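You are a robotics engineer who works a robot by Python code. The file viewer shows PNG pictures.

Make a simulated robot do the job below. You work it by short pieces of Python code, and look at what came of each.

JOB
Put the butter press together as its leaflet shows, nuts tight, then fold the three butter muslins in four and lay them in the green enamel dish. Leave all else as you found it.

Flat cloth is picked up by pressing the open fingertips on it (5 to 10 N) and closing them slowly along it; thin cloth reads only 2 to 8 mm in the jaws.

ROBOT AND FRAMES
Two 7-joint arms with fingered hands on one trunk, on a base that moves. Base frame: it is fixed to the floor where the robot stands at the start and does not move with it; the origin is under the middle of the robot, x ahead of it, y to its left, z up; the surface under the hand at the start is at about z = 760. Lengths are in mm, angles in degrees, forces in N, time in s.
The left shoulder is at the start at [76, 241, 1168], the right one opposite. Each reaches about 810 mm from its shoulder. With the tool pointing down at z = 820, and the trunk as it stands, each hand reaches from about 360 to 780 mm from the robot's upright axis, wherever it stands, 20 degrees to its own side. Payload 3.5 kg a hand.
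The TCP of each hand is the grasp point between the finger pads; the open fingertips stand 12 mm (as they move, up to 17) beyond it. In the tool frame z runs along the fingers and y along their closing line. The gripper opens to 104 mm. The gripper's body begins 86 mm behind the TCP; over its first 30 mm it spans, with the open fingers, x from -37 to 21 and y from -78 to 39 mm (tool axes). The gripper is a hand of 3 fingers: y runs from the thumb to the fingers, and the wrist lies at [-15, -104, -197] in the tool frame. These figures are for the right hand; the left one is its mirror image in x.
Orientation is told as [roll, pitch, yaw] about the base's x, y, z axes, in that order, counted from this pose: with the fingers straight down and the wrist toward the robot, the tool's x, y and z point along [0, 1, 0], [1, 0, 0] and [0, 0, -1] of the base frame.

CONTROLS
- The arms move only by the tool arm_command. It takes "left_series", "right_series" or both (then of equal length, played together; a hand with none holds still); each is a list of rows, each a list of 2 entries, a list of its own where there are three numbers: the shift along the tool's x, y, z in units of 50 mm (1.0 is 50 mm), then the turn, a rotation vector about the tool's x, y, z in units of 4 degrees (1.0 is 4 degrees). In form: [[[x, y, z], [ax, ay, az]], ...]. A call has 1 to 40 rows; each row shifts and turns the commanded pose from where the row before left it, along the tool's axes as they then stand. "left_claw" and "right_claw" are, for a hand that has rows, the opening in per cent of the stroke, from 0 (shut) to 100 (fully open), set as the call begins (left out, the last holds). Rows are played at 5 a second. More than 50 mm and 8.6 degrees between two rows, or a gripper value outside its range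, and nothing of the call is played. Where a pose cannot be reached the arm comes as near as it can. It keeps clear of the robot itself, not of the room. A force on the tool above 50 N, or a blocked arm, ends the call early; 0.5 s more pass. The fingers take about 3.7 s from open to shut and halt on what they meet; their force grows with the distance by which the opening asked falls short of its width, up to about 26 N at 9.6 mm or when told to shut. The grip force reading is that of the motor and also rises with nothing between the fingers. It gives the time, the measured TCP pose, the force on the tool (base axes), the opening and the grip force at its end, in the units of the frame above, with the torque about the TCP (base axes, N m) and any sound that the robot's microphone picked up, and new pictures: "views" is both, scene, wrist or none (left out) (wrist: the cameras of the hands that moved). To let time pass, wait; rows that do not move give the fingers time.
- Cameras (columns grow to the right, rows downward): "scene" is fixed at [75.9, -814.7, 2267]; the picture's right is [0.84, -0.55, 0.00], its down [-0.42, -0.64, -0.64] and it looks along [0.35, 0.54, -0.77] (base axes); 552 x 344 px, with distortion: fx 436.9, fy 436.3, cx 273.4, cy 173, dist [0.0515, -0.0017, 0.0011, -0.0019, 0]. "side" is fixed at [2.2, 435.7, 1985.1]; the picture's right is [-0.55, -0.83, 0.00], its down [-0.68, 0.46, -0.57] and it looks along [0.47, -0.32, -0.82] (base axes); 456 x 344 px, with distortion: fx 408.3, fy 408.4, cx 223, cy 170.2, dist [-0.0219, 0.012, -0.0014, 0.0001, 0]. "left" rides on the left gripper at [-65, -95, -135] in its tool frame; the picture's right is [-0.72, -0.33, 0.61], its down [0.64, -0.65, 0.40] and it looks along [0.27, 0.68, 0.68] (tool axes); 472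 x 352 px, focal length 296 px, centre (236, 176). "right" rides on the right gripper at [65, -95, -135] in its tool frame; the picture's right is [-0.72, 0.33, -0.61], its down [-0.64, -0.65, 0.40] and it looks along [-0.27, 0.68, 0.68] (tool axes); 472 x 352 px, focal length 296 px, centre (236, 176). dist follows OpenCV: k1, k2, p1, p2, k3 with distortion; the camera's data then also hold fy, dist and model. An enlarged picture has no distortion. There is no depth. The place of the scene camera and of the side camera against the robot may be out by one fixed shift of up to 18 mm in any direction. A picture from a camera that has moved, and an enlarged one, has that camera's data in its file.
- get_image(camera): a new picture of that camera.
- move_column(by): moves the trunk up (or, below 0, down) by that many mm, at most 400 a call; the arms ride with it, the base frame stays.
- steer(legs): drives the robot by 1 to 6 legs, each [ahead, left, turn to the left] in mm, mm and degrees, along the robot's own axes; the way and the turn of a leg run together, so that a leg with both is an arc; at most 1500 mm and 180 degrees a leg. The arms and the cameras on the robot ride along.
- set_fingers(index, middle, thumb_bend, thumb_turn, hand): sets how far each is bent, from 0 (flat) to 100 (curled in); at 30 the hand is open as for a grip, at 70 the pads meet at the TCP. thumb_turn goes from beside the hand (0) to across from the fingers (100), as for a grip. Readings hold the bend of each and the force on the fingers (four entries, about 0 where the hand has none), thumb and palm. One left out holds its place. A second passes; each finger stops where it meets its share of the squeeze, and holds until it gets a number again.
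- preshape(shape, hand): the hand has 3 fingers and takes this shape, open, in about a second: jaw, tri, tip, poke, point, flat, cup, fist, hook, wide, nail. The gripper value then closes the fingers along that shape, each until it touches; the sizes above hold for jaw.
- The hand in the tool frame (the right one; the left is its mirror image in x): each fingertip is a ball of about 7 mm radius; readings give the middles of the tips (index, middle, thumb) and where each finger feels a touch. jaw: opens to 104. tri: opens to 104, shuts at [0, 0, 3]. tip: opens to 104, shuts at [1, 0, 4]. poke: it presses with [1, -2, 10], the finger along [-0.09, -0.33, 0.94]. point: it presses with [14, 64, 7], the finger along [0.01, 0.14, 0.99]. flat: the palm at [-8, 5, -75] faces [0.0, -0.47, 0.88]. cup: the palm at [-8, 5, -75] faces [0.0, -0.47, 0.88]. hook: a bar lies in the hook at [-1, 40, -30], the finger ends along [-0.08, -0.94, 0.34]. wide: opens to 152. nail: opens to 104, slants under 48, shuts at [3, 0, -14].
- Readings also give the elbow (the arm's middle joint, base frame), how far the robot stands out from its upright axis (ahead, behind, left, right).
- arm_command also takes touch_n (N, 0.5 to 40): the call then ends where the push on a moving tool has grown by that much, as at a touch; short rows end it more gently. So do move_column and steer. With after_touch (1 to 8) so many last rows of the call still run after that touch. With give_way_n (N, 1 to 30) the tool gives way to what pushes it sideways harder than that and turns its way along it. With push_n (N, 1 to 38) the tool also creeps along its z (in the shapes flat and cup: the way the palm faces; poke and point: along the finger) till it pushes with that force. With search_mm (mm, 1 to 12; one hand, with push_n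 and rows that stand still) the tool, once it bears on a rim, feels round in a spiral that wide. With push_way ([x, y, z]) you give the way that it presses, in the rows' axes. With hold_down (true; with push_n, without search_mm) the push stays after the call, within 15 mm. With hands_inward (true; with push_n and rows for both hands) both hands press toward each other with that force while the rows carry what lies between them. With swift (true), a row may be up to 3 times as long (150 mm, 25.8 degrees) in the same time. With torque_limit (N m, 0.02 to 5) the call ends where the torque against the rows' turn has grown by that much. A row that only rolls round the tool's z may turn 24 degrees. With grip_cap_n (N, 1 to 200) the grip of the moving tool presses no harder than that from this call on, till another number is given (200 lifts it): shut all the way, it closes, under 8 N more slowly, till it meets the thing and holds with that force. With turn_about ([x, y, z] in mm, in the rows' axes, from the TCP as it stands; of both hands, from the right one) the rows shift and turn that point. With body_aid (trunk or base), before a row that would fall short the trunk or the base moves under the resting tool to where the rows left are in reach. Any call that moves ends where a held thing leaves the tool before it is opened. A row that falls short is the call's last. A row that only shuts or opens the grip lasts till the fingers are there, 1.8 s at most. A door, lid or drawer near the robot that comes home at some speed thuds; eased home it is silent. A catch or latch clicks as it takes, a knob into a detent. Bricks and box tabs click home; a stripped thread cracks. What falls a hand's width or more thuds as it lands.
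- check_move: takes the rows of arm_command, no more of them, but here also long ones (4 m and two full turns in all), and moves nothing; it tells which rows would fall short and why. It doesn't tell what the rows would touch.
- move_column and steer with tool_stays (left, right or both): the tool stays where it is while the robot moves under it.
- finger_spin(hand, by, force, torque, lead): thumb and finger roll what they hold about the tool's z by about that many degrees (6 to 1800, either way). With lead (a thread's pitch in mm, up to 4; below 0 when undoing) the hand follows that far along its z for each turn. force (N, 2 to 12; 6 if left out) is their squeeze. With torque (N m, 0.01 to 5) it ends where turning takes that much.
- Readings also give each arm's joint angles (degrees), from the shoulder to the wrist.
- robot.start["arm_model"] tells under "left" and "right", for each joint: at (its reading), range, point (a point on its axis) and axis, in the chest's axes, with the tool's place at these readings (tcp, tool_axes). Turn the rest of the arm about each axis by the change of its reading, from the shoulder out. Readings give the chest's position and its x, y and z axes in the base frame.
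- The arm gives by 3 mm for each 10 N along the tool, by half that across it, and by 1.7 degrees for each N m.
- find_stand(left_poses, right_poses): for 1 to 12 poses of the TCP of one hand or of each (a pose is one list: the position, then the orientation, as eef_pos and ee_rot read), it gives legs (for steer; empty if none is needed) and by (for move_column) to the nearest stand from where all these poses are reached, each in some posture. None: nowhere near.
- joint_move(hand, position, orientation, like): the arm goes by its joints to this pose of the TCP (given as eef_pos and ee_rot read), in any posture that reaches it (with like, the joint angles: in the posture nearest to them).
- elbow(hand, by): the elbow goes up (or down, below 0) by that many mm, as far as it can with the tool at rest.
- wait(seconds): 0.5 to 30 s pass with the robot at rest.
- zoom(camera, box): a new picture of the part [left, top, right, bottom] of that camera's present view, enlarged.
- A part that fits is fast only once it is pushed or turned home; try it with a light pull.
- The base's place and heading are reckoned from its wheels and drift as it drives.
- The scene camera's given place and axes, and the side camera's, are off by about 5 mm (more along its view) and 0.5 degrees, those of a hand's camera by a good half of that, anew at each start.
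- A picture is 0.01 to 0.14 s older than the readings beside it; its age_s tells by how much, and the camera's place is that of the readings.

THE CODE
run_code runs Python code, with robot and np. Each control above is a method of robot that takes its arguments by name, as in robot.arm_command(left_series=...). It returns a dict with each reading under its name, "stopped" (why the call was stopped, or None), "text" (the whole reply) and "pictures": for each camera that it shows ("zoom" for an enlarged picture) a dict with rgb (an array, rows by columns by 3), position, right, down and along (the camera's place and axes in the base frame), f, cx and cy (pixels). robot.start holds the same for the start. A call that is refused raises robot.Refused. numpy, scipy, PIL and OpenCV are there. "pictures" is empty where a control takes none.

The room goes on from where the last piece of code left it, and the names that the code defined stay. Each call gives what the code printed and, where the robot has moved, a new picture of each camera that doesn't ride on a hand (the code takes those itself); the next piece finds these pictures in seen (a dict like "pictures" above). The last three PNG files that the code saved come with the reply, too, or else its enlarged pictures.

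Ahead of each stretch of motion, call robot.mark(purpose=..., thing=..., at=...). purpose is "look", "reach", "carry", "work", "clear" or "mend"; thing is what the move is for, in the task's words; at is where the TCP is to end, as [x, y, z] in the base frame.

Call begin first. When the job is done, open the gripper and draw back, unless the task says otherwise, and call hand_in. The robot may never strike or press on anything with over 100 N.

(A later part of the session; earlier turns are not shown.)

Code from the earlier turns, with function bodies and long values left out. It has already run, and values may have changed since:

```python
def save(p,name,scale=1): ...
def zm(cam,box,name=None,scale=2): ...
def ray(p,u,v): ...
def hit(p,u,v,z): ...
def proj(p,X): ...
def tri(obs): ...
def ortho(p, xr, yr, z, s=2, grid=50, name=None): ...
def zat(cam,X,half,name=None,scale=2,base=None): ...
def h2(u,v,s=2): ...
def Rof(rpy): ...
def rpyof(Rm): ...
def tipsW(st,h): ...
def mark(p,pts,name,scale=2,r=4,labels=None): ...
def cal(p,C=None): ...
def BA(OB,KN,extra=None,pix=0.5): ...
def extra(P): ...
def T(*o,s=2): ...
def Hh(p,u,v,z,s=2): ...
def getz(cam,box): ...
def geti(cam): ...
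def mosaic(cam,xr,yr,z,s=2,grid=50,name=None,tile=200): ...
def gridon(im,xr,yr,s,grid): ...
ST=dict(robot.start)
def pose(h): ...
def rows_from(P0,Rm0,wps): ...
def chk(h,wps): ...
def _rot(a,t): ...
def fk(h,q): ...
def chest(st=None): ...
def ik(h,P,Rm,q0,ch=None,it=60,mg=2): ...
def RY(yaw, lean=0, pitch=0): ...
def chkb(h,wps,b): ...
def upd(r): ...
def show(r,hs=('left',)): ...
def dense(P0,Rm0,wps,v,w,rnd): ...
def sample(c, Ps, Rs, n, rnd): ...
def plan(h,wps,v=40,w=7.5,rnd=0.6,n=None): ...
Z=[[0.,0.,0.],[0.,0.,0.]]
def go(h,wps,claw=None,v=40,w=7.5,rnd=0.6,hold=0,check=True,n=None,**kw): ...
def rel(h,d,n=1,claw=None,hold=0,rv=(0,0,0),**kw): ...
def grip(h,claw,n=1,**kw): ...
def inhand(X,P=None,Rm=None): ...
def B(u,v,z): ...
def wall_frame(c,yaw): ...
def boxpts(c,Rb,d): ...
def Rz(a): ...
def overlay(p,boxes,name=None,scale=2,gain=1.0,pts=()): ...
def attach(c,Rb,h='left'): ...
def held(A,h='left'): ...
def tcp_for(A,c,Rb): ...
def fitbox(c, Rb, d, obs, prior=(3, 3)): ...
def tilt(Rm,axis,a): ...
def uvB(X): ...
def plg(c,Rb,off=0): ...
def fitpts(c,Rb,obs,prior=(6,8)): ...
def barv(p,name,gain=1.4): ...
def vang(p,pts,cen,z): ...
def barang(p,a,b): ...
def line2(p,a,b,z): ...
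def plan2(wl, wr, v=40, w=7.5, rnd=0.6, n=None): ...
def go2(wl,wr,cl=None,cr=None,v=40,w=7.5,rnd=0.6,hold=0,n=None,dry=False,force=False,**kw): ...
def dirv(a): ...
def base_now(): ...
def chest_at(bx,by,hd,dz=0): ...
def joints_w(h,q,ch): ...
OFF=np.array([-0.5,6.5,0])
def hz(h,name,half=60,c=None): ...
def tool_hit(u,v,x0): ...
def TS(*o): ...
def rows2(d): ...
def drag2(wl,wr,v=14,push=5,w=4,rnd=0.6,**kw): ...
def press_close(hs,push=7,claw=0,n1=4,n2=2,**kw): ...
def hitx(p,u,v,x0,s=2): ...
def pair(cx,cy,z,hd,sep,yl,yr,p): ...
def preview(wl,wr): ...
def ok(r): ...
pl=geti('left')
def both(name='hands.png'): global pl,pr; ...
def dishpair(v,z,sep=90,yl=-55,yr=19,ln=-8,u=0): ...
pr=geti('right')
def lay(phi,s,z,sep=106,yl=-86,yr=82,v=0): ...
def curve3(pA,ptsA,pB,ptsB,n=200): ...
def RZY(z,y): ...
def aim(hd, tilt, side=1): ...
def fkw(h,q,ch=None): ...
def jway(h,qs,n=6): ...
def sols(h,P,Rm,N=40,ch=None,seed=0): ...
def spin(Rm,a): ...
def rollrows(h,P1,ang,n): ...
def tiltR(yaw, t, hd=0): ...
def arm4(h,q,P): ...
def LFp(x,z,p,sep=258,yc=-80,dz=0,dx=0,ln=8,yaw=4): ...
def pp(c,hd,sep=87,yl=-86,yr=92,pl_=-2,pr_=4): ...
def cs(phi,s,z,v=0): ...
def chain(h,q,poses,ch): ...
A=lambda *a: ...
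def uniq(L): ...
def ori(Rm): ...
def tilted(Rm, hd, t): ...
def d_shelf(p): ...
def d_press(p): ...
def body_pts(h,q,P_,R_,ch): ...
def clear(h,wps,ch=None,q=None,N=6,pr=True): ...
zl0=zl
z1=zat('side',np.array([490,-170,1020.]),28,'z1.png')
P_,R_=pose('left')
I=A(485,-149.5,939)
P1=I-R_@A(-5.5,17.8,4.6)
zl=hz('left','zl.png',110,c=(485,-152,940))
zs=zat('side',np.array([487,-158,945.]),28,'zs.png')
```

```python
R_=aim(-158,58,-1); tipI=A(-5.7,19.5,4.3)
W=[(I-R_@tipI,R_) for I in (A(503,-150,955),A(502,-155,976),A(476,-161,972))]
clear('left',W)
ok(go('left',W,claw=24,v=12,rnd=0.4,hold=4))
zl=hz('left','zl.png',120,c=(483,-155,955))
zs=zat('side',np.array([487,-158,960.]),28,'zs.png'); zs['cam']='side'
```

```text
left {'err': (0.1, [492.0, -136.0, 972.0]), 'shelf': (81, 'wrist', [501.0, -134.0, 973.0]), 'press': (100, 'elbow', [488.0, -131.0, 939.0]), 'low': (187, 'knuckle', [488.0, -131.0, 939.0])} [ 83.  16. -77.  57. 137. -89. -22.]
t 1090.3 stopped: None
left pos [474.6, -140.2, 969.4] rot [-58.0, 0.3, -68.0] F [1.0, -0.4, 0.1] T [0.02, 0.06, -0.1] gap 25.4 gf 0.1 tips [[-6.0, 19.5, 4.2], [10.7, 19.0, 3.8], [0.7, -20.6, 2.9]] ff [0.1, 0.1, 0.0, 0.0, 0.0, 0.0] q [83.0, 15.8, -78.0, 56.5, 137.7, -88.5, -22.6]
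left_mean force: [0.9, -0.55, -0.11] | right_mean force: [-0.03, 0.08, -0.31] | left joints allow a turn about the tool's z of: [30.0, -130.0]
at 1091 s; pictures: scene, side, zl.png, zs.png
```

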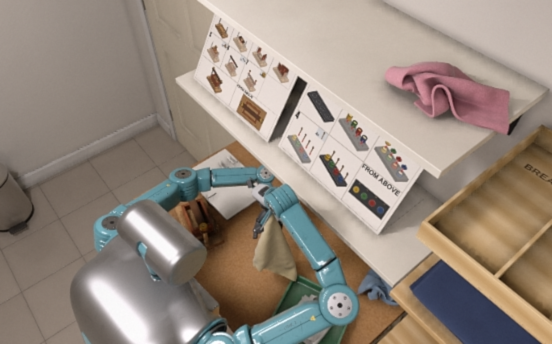

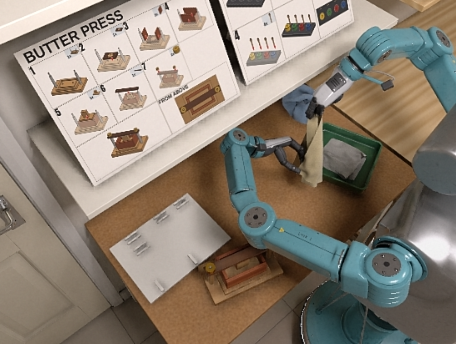

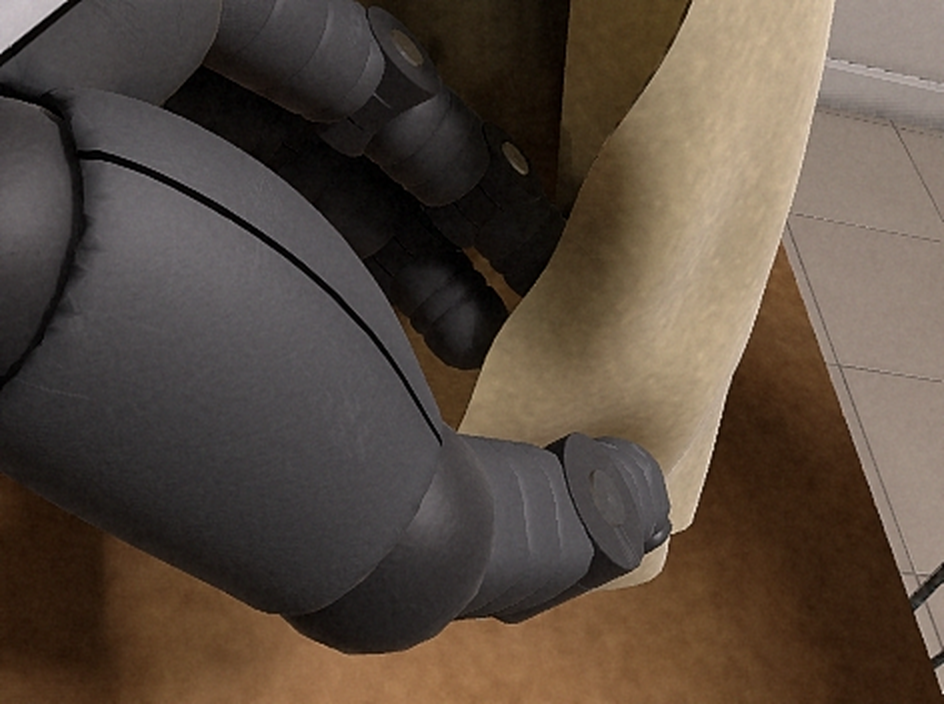

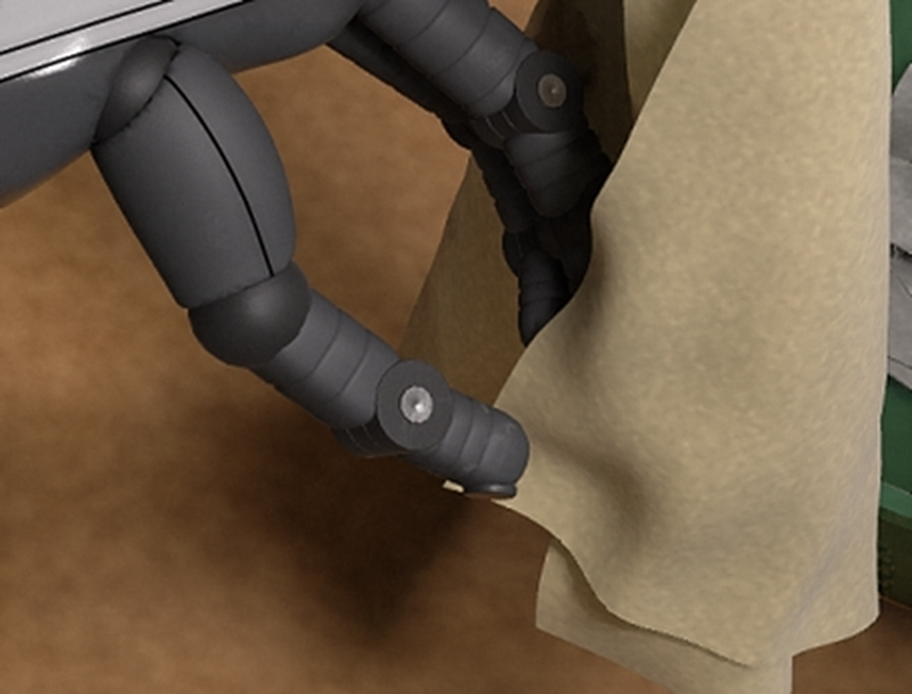

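```python
Ra=aim(-144,58,-1); Rb=aim(-133,58,-1)
W=[(A(474,-158,960)-Ra@tipI,Ra),(A(479,-151.5,943)-Rb@tipI,Rb)]
clear('left',W)
ok(go('left',W,v=8,w=4,rnd=0.5,hold=4))
zl=hz('left','zl.png',110,c=(483,-150,945))
zs=zat('side',np.array([483,-155,945.]),26,'zs.png'); zs['cam']='side'
```

```text
left {'err': (0.1, [469.0, -133.0, 940.0]), 'shelf': (86, 'wrist', [473.0, -140.0, 967.0]), 'press': (88, 'forearm', [469.0, -133.0, 940.0]), 'low': (189, 'knuckle', [469.0, -133.0, 940.0])} [ 75.  35. -78.  86. 133. -57.  -8.]
t 1093.4 stopped: None
left pos [470.0, -133.0, 940.3] rot [-57.9, 0.0, -42.9] F [-0.2, -0.7, 0.1] T [0.06, -0.02, 0.05] gap 25.4 gf 0.1 tips [[-6.0, 19.5, 4.2], [10.7, 19.0, 3.8], [0.7, -20.6, 2.9]] ff [0.0, 0.1, 0.0, 0.1, 0.0, 0.0] q [75.5, 35.4, -78.2, 85.5, 133.4, -56.9, -8.2]
left_mean force: [-0.23, -0.55, 0.28] | right_mean force: [-0.17, 0.21, -0.34] | left joints allow a turn about the tool's z of: [70.0, -150.0]
at 1093 s; pictures: scene, side, zl.png, zs.png
```

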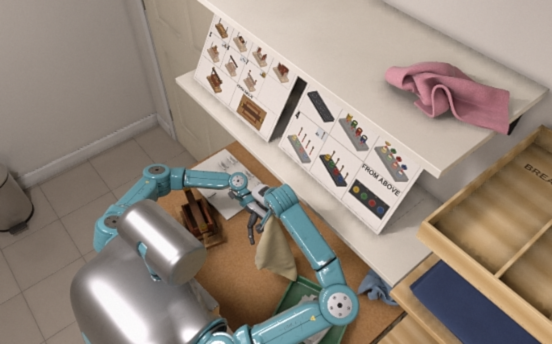

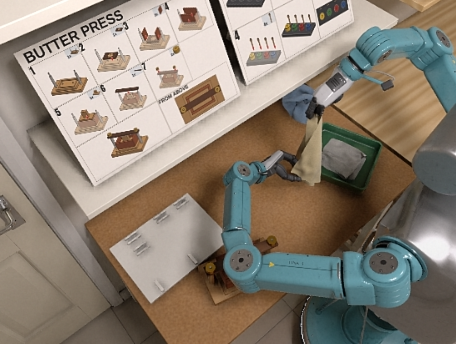

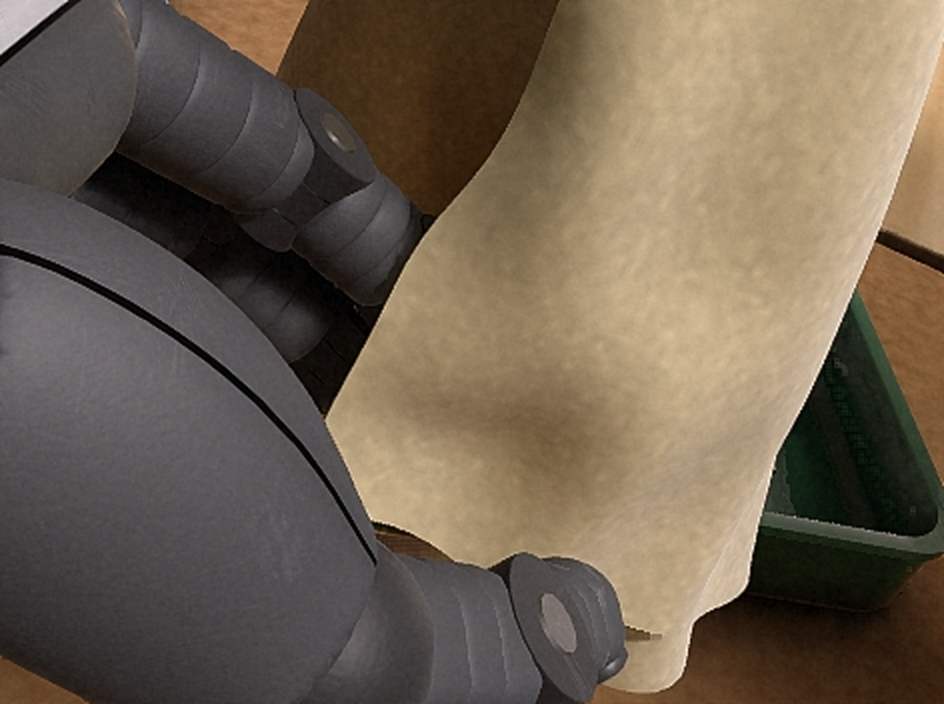

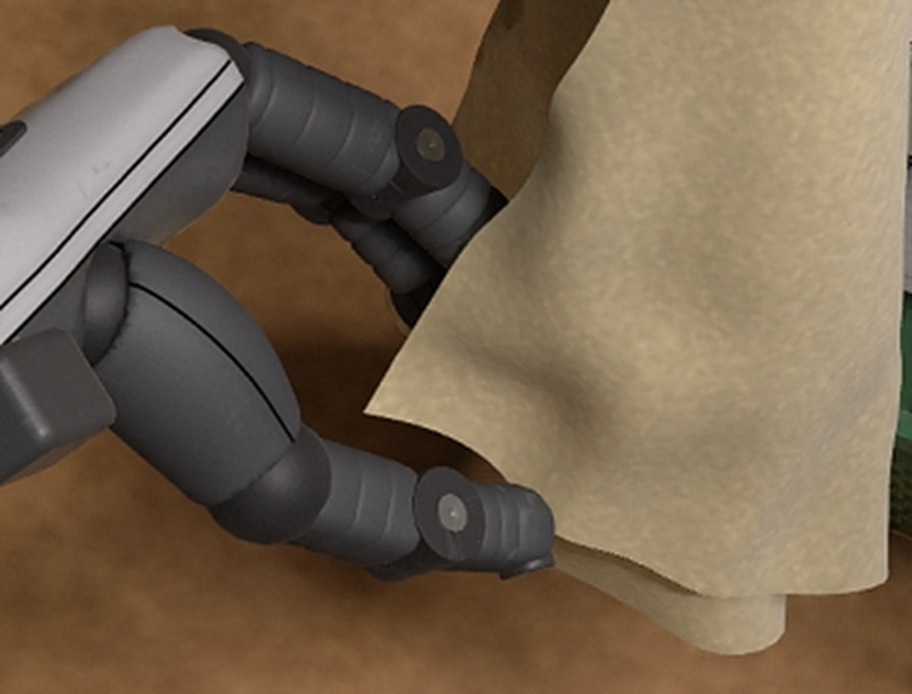

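```python
r=upd(robot.arm_command(left_series=[[[0,0.05,0],[0,0,0]]]*4+[Z]*5,left_claw=0,grip_cap_n=12)); show(r,('left',))
zl=hz('left','zl.png',110)
zs=zat('side',np.array([483,-155,945.]),26,'zs.png'); zs['cam']='side'
```

```text
t 1095.3 stopped: None
left pos [477.3, -139.9, 940.3] rot [-57.9, 0.0, -42.9] F [-0.6, -0.8, -0.4] T [-0.01, -0.04, 0.09] gap 0.0 gf 12.1 tips [[-7.3, 2.2, 3.6], [10.8, 0.7, 4.6], [0.5, -7.3, 3.1]] ff [0.1, 0.0, 0.0, 0.0, 0.0, 0.0] q [75.8, 33.5, -78.1, 83.5, 133.1, -57.2, -8.1]
left_mean force: [-0.74, -0.46, -0.2] | right_mean force: [-0.19, 0.22, -0.4] | left joints allow a turn about the tool's z of: [70.0, -150.0]
at 1096 s; pictures: scene, side, zl.png, zs.png
```

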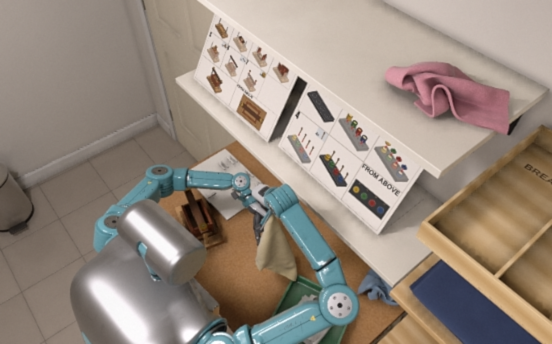

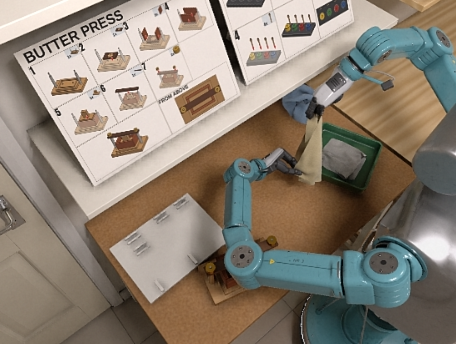

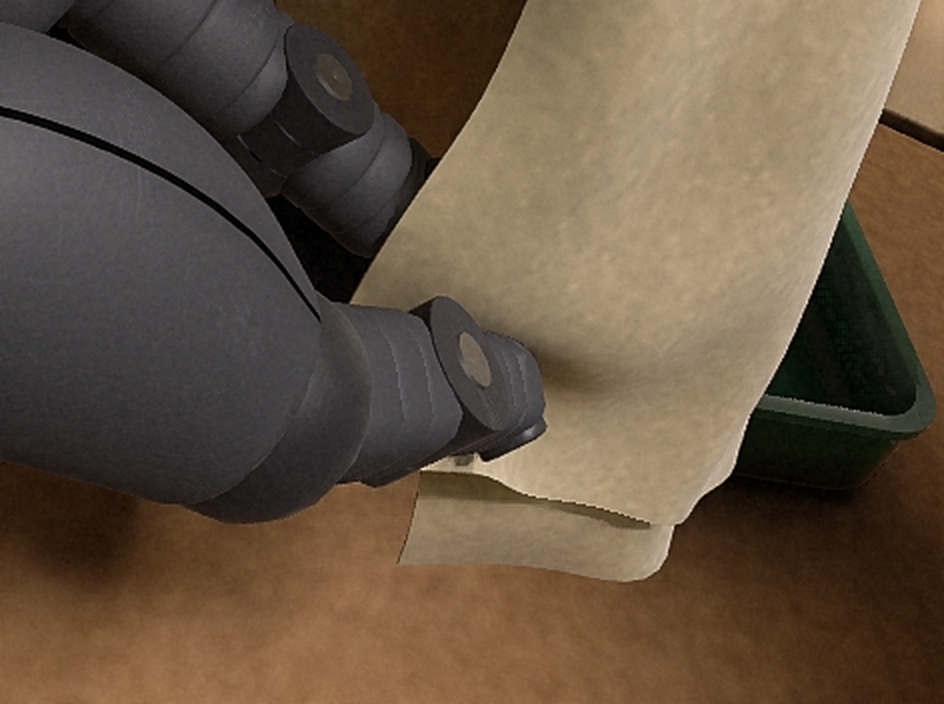

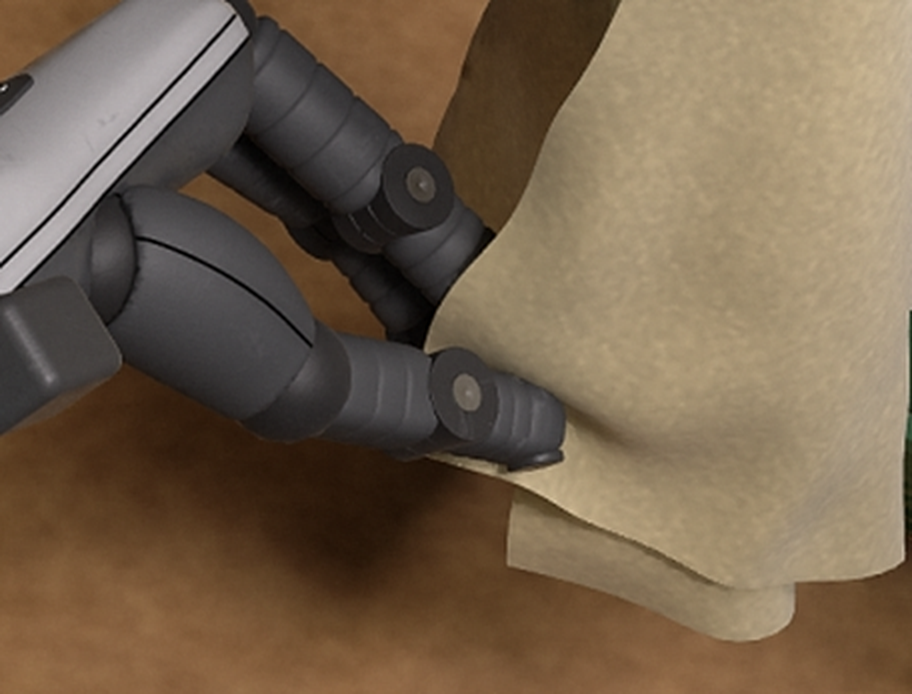

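```python
both('hands.png')
p1=zat('scene',A(490,-150,980),70,'sc.png'); p1['cam']='scene'
p2=zat('side',A(490,-150,980),90,'sd.png'); p2['cam']='side'
print(ST['left_finger_gap'],ST['right_finger_gap'],ST['left_ft_force'],ST['right_ft_force'])
```

```text
0.0 0.0 [-0.6, -0.8, -0.4] [-0.2, 0.1, -0.4]
at 1096 s; pictures: hands.png, sc.png, sd.png
```

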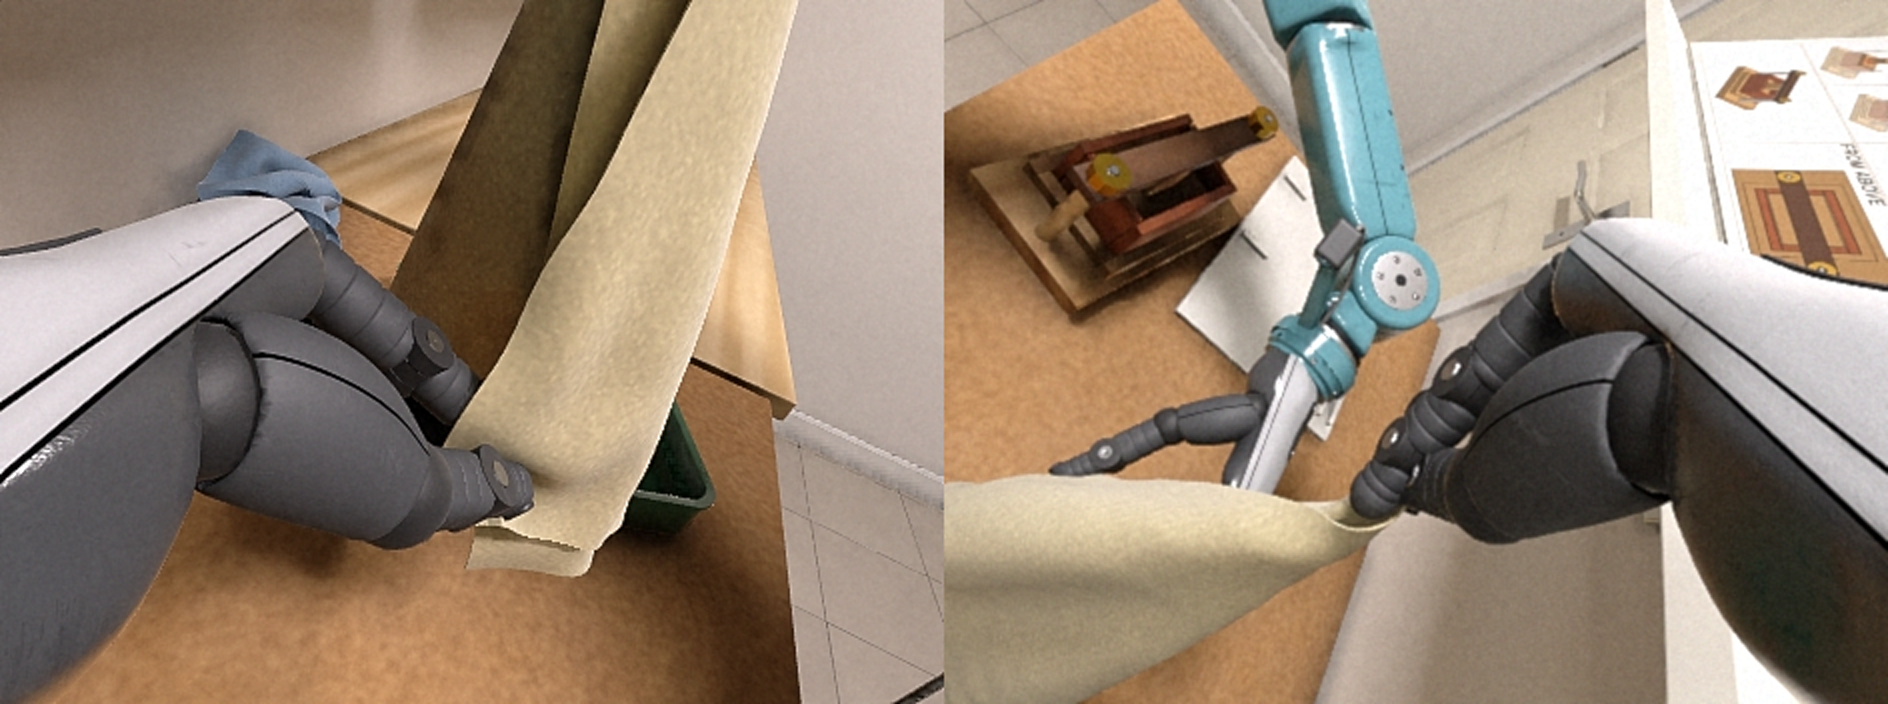

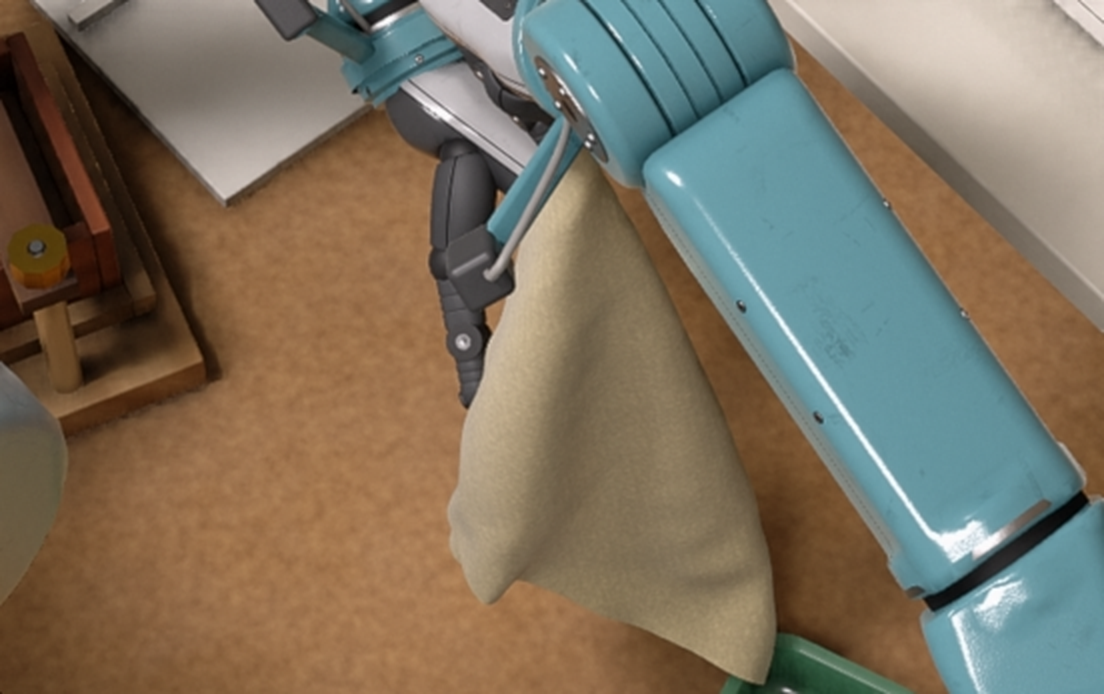

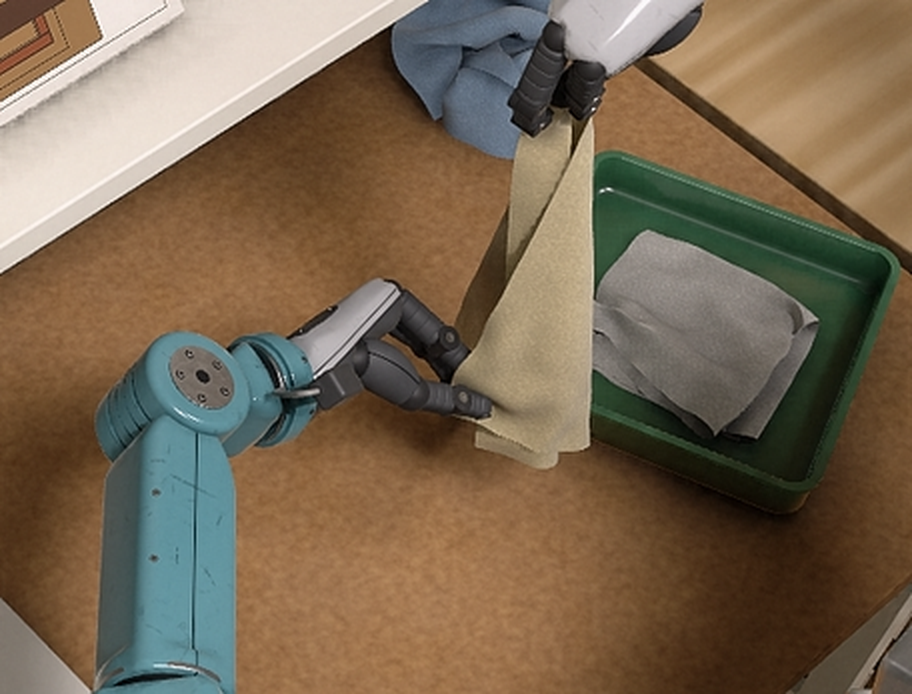

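```python
wl=[(A(490,-60,985),aim(-118,38,-1)),(A(490,34,1075),RY(-2,4,8))]; wr=[(A(490,-182,1130),RY(50,5,5)),(A(490,-194,1075),RY(10,-4,8))]
clear('left',wl); clear('right',wr)
robot.mark(purpose='carry',thing='olive butter muslin',at=[490,34,1075])
r=go2(wl,wr,v=30,w=7,hold=2)
both('hands.png')
p1=zat('scene',A(490,-80,950),90,'sc.png'); p1['cam']='scene'
p2=zat('side',A(490,-80,950),110,'sd.png'); p2['cam']='side'
```

```text
left {'err': (0.0, [490.0, 34.0, 1075.0]), 'shelf': (37, 'wrist', [490.0, -44.0, 1000.0]), 'press': (103, 'forearm', [479.0, -127.0, 948.0]), 'low': (200, 'knuckle', [479.0, -127.0, 948.0])} [118.  59. -91. 127.  70. -68.  62.]
right {'err': (0.0, [490.0, -194.0, 1075.0]), 'shelf': (32, 'knuckle', [490.0, -182.0, 1130.0]), 'press': (307, 'thumb', [490.0, -194.0, 1075.0]), 'low': (362, 'knuckle', [490.0, -194.0, 1075.0])} [118.  26. -87. 128.  65. -97. 105.]
t 1099.0 stopped: None
left pos [489.7, 33.5, 1074.4] rot [-4.2, -7.9, -1.8] F [-1.0, -0.3, -0.2] T [0.06, -0.15, 0.04] gap 0.0 gf 12.4 tips [[-7.3, 2.2, 3.6], [10.9, -1.2, 4.2], [-1.5, -6.6, 4.2]] ff [0.0, 0.0, 0.0, 0.1, 0.1, 0.0] q [116.0, 58.8, -89.8, 127.0, 69.8, -68.0, 61.2]
right pos [490.2, -194.4, 1075.1] rot [3.8, -7.9, 9.7] F [0.8, 0.2, 0.5] T [0.0, 0.14, 0.07] gap 0.0 gf 25.7 tips [[4.3, -10.9, -3.1], [-4.8, 8.9, 7.0], [-7.7, 2.1, 1.6]] ff [0.1, 0.1, 0.0, 0.0, 0.0, 0.0] q [115.7, 26.0, -85.5, 128.3, 64.4, -98.0, 103.6]
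left_mean force: [-0.77, -0.19, -0.17] | right_mean force: [0.87, 0.18, 0.63] | left joints allow a turn about the tool's z of: [210.0, -150.0] | right joints allow a turn about the tool's z of: [120.0, -250.0]
elbows [185.0, 282.0, 1216.0] [462.0, -507.0, 1246.0]
at 1101 s; pictures: scene, side, hands.png, sc.png, sd.png
```

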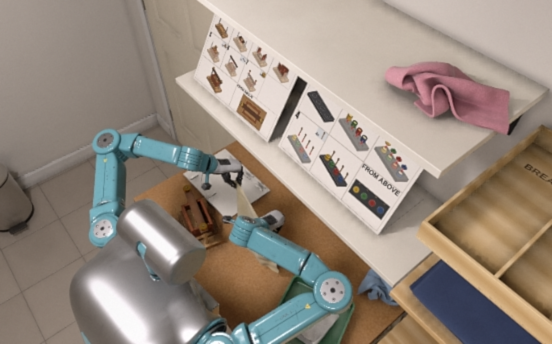

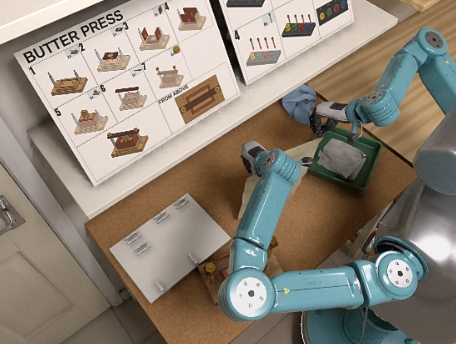

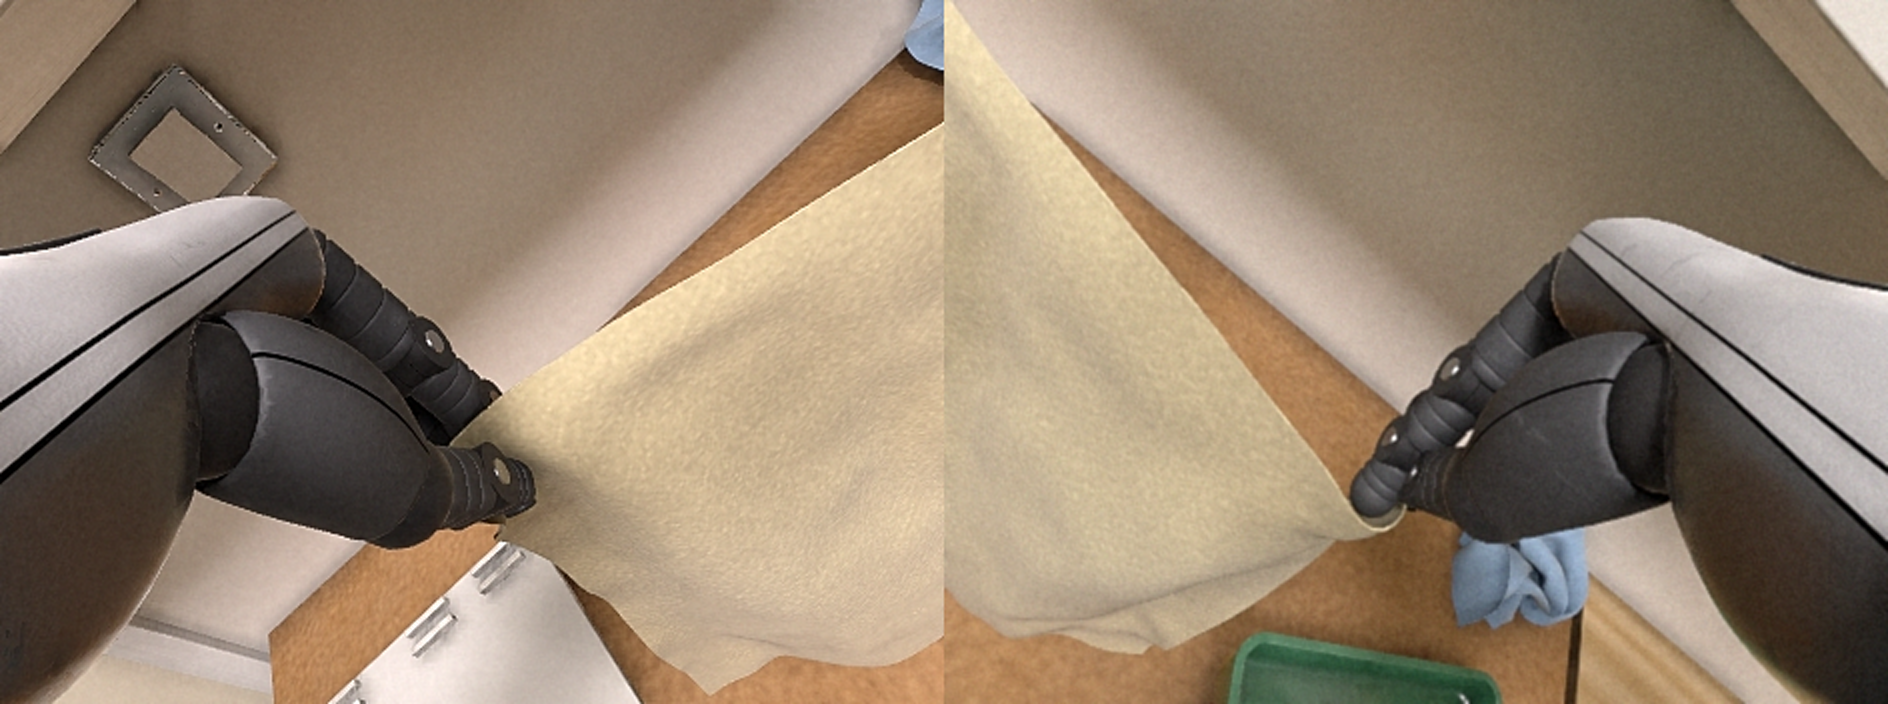

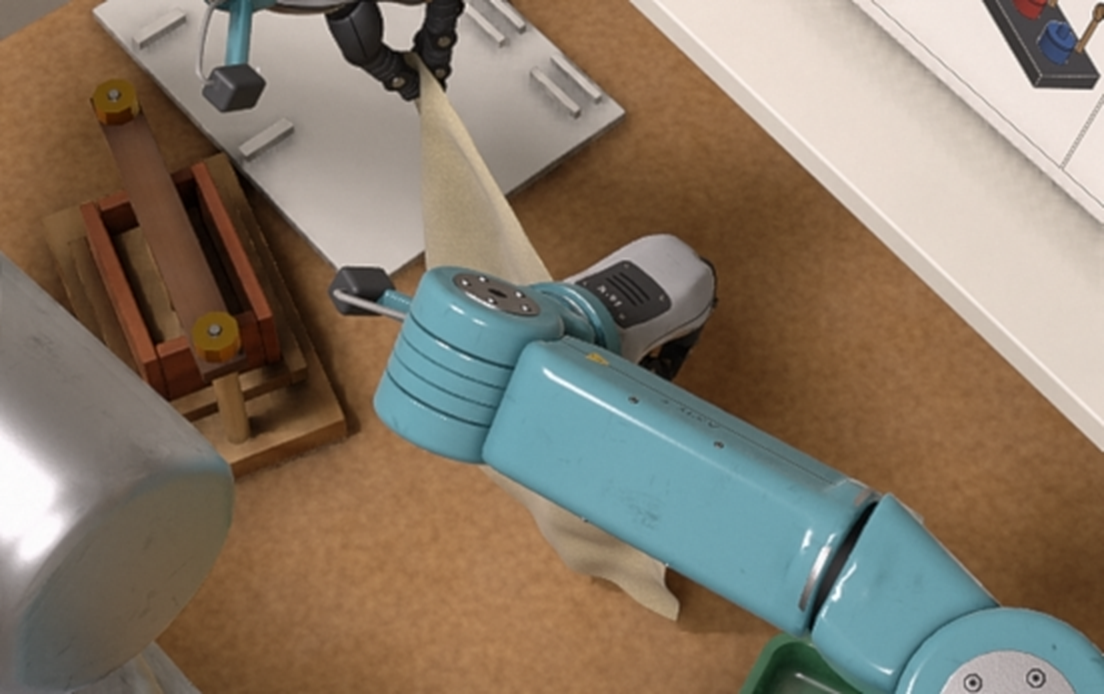

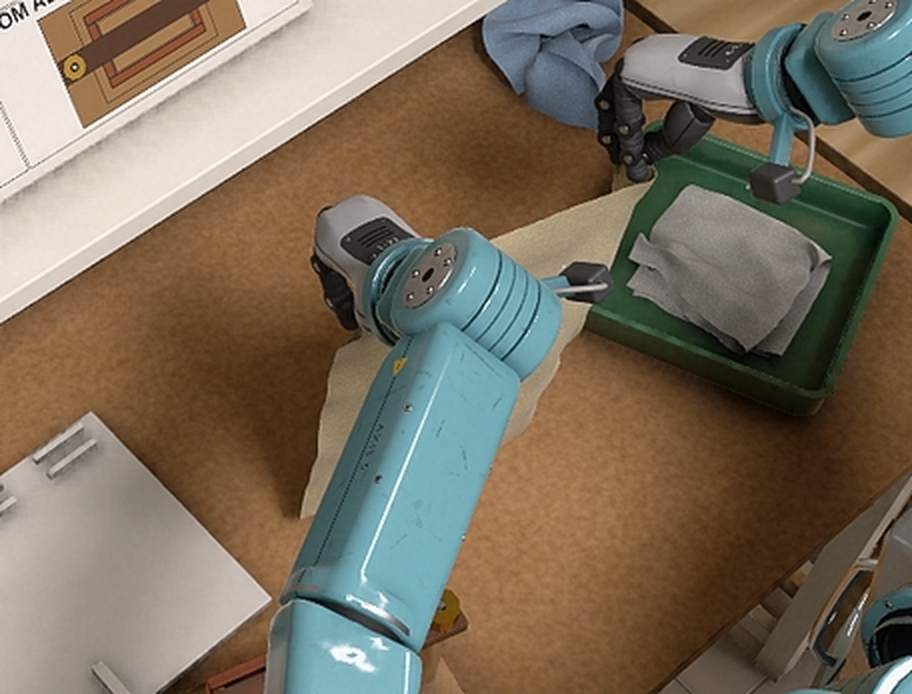

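```python
print('LL',TS((pl,710,693),(p2,301,518)))
print('LR',TS((pr,1166-944,650),(p1,677,617)), TS((pr,1143-944,653),(p1,677,617)))
a=hz('right','r1.png',70); 
b=hz('left','l1.png',70)
c=zat('right',A(500,-170,800),90,'r2.png'); c['cam']='right'
```

```text
LL (array([494.3,  67.8, 814.5]), array([3.4, 3.4]))
LR (array([ 507.5, -209.4,  810.4]), array([4.2, 4.2])) (array([ 509.6, -201.9,  789.5]), array([0.4, 0.4]))
at 1101 s; pictures: r1.png, l1.png, r2.png
```

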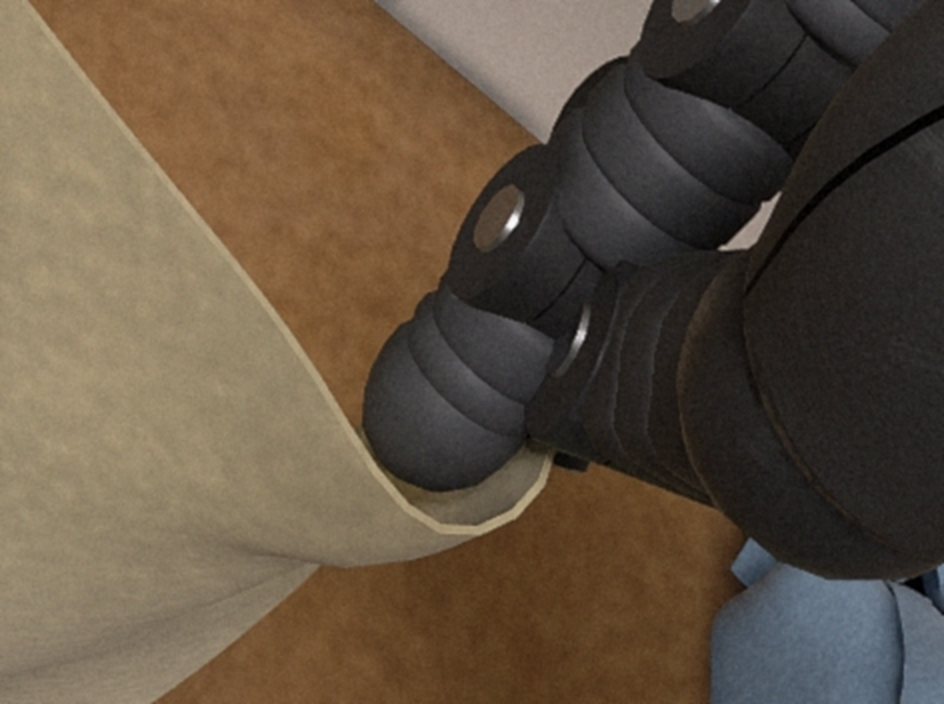

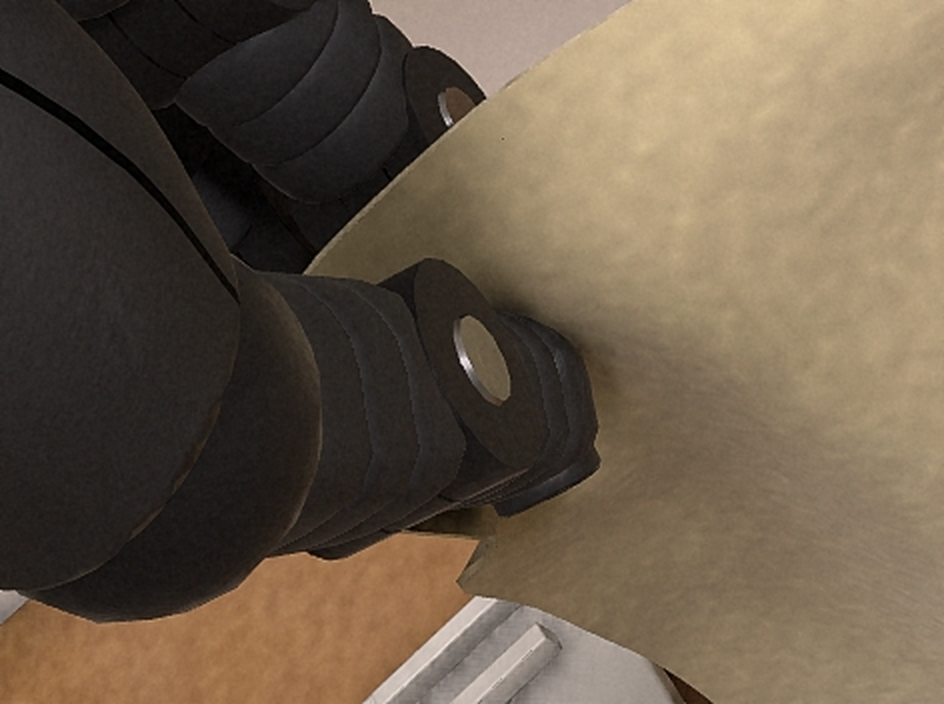

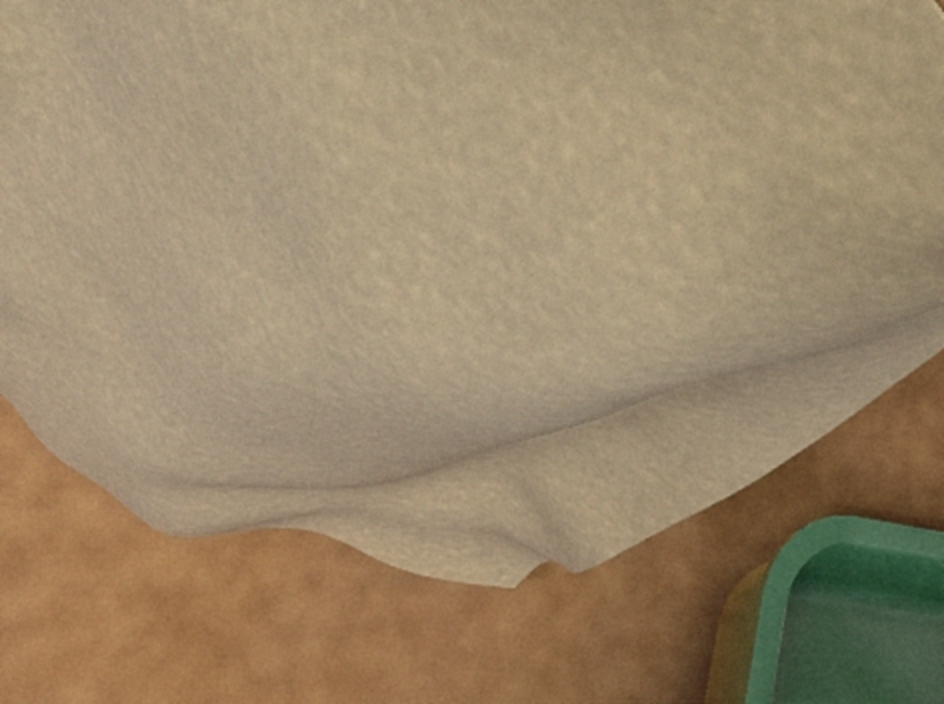

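```python
H0=np.array([496.,762.])
base=[(493,1043,10),(547,1029,15),(595,1003,20),(644,962,22),(675,912,22)]
def sc_(x,z,L): v=np.array([x,z])-H0; return H0+v*(1+(L-278)/278)
yl,yr=50,-176
wl=[];wr=[]
for x,z,p_ in base:
    a=sc_(x,z,261); b=sc_(x,z,284)
    wl.append((A(a[0],yl,a[1]),RY(-2,4,p_))); wr.append((A(b[0],yr,b[1]),RY(6,-4,p_)))
for a,b in zip(wl,wr): print(a[0].round(),b[0].round(),np.linalg.norm(a[0]-b[0]).round(1))
clear('left',wl); clear('right',wr)
go2(wl,wr,v=22,dry=True);
```

```text
[ 493.   50. 1026.] [ 493. -176. 1049.] 227.2
[ 544.   50. 1013.] [ 548. -176. 1035.] 227.1
[589.  50. 988.] [ 597. -176. 1008.] 227.0
[635.  50. 950.] [ 647. -176.  966.] 226.9
[664.  50. 903.] [ 679. -176.  915.] 226.8
left {'err': (0.2, [551.0, 50.0, 1009.0]), 'shelf': (42, 'hand', [490.0, 36.0, 1066.0]), 'press': (109, 'wrist', [664.0, 50.0, 903.0]), 'low': (192, 'knuckle', [664.0, 50.0, 903.0])} [ 88.  41. -96.  91.  26. -37.  73.]
right {'err': (0.2, [564.0, -176.0, 1026.0]), 'shelf': (49, 'elbow', [605.0, -176.0, 1001.0]), 'press': (229, 'cam', [674.0, -176.0, 924.0]), 'low': (176, 'cuff', [679.0, -176.0, 915.0])} [  98.   21. -108.   96.   24.  -72.  106.]
ok 16 rows
at 1101 s; pictures: scene, side
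```

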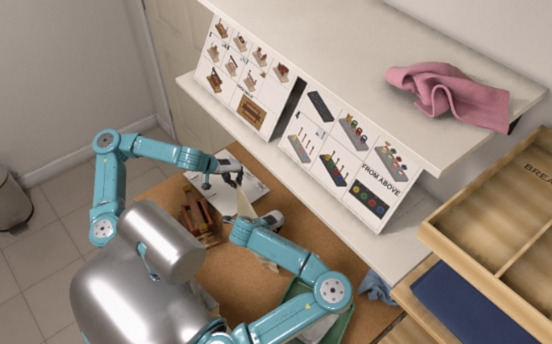

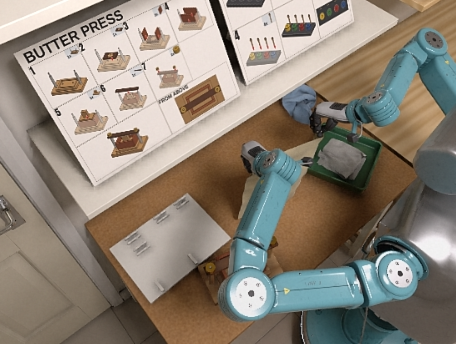

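```python
wl=[(A(490,48,1046),RY(-2,4,8))]+wl; wr=[(A(490,-179,1069),RY(8,-4,8))]+wr
robot.mark(purpose='work',thing='olive butter muslin',at=[679,-176,915])
r=go2(wl,wr,v=19,hold=1)
both('hands.png')
p1=zat('scene',A(570,-80,790),70,'sc.png'); p1['cam']='scene'
p2=zat('side',A(570,-80,790),85,'sd.png'); p2['cam']='side'
```

```text
t 1104.9 stopped: None
left pos [664.8, 51.2, 903.3] rot [-4.0, -22.2, -0.3] F [-1.4, 0.2, 0.6] T [0.04, -0.07, 0.02] gap 0.0 gf 12.4 tips [[-7.3, 2.2, 3.6], [10.9, -1.2, 4.2], [-1.5, -6.6, 4.2]] ff [0.0, 0.1, 0.1, 0.1, 0.1, 0.0] q [88.5, 40.8, -96.1, 91.4, 25.6, -37.2, 73.6]
right pos [679.3, -175.7, 915.9] rot [4.6, -22.1, 4.3] F [-0.1, -0.2, 0.6] T [0.02, 0.07, 0.05] gap 0.0 gf 26.4 tips [[4.3, -10.9, -3.1], [-4.8, 8.9, 7.0], [-7.7, 2.1, 1.6]] ff [0.0, 0.0, 0.0, 0.0, 0.0, 0.1] q [98.4, 21.5, -108.3, 96.7, 24.2, -72.3, 106.3]
left joints allow a turn about the tool's z of: [40.0, -130.0] | right joints allow a turn about the tool's z of: [110.0, -80.0]
elbows [268.0, 231.0, 1111.0] [476.0, -482.0, 1147.0]
at 1105 s; pictures: scene, side, hands.png, sc.png, sd.png
```

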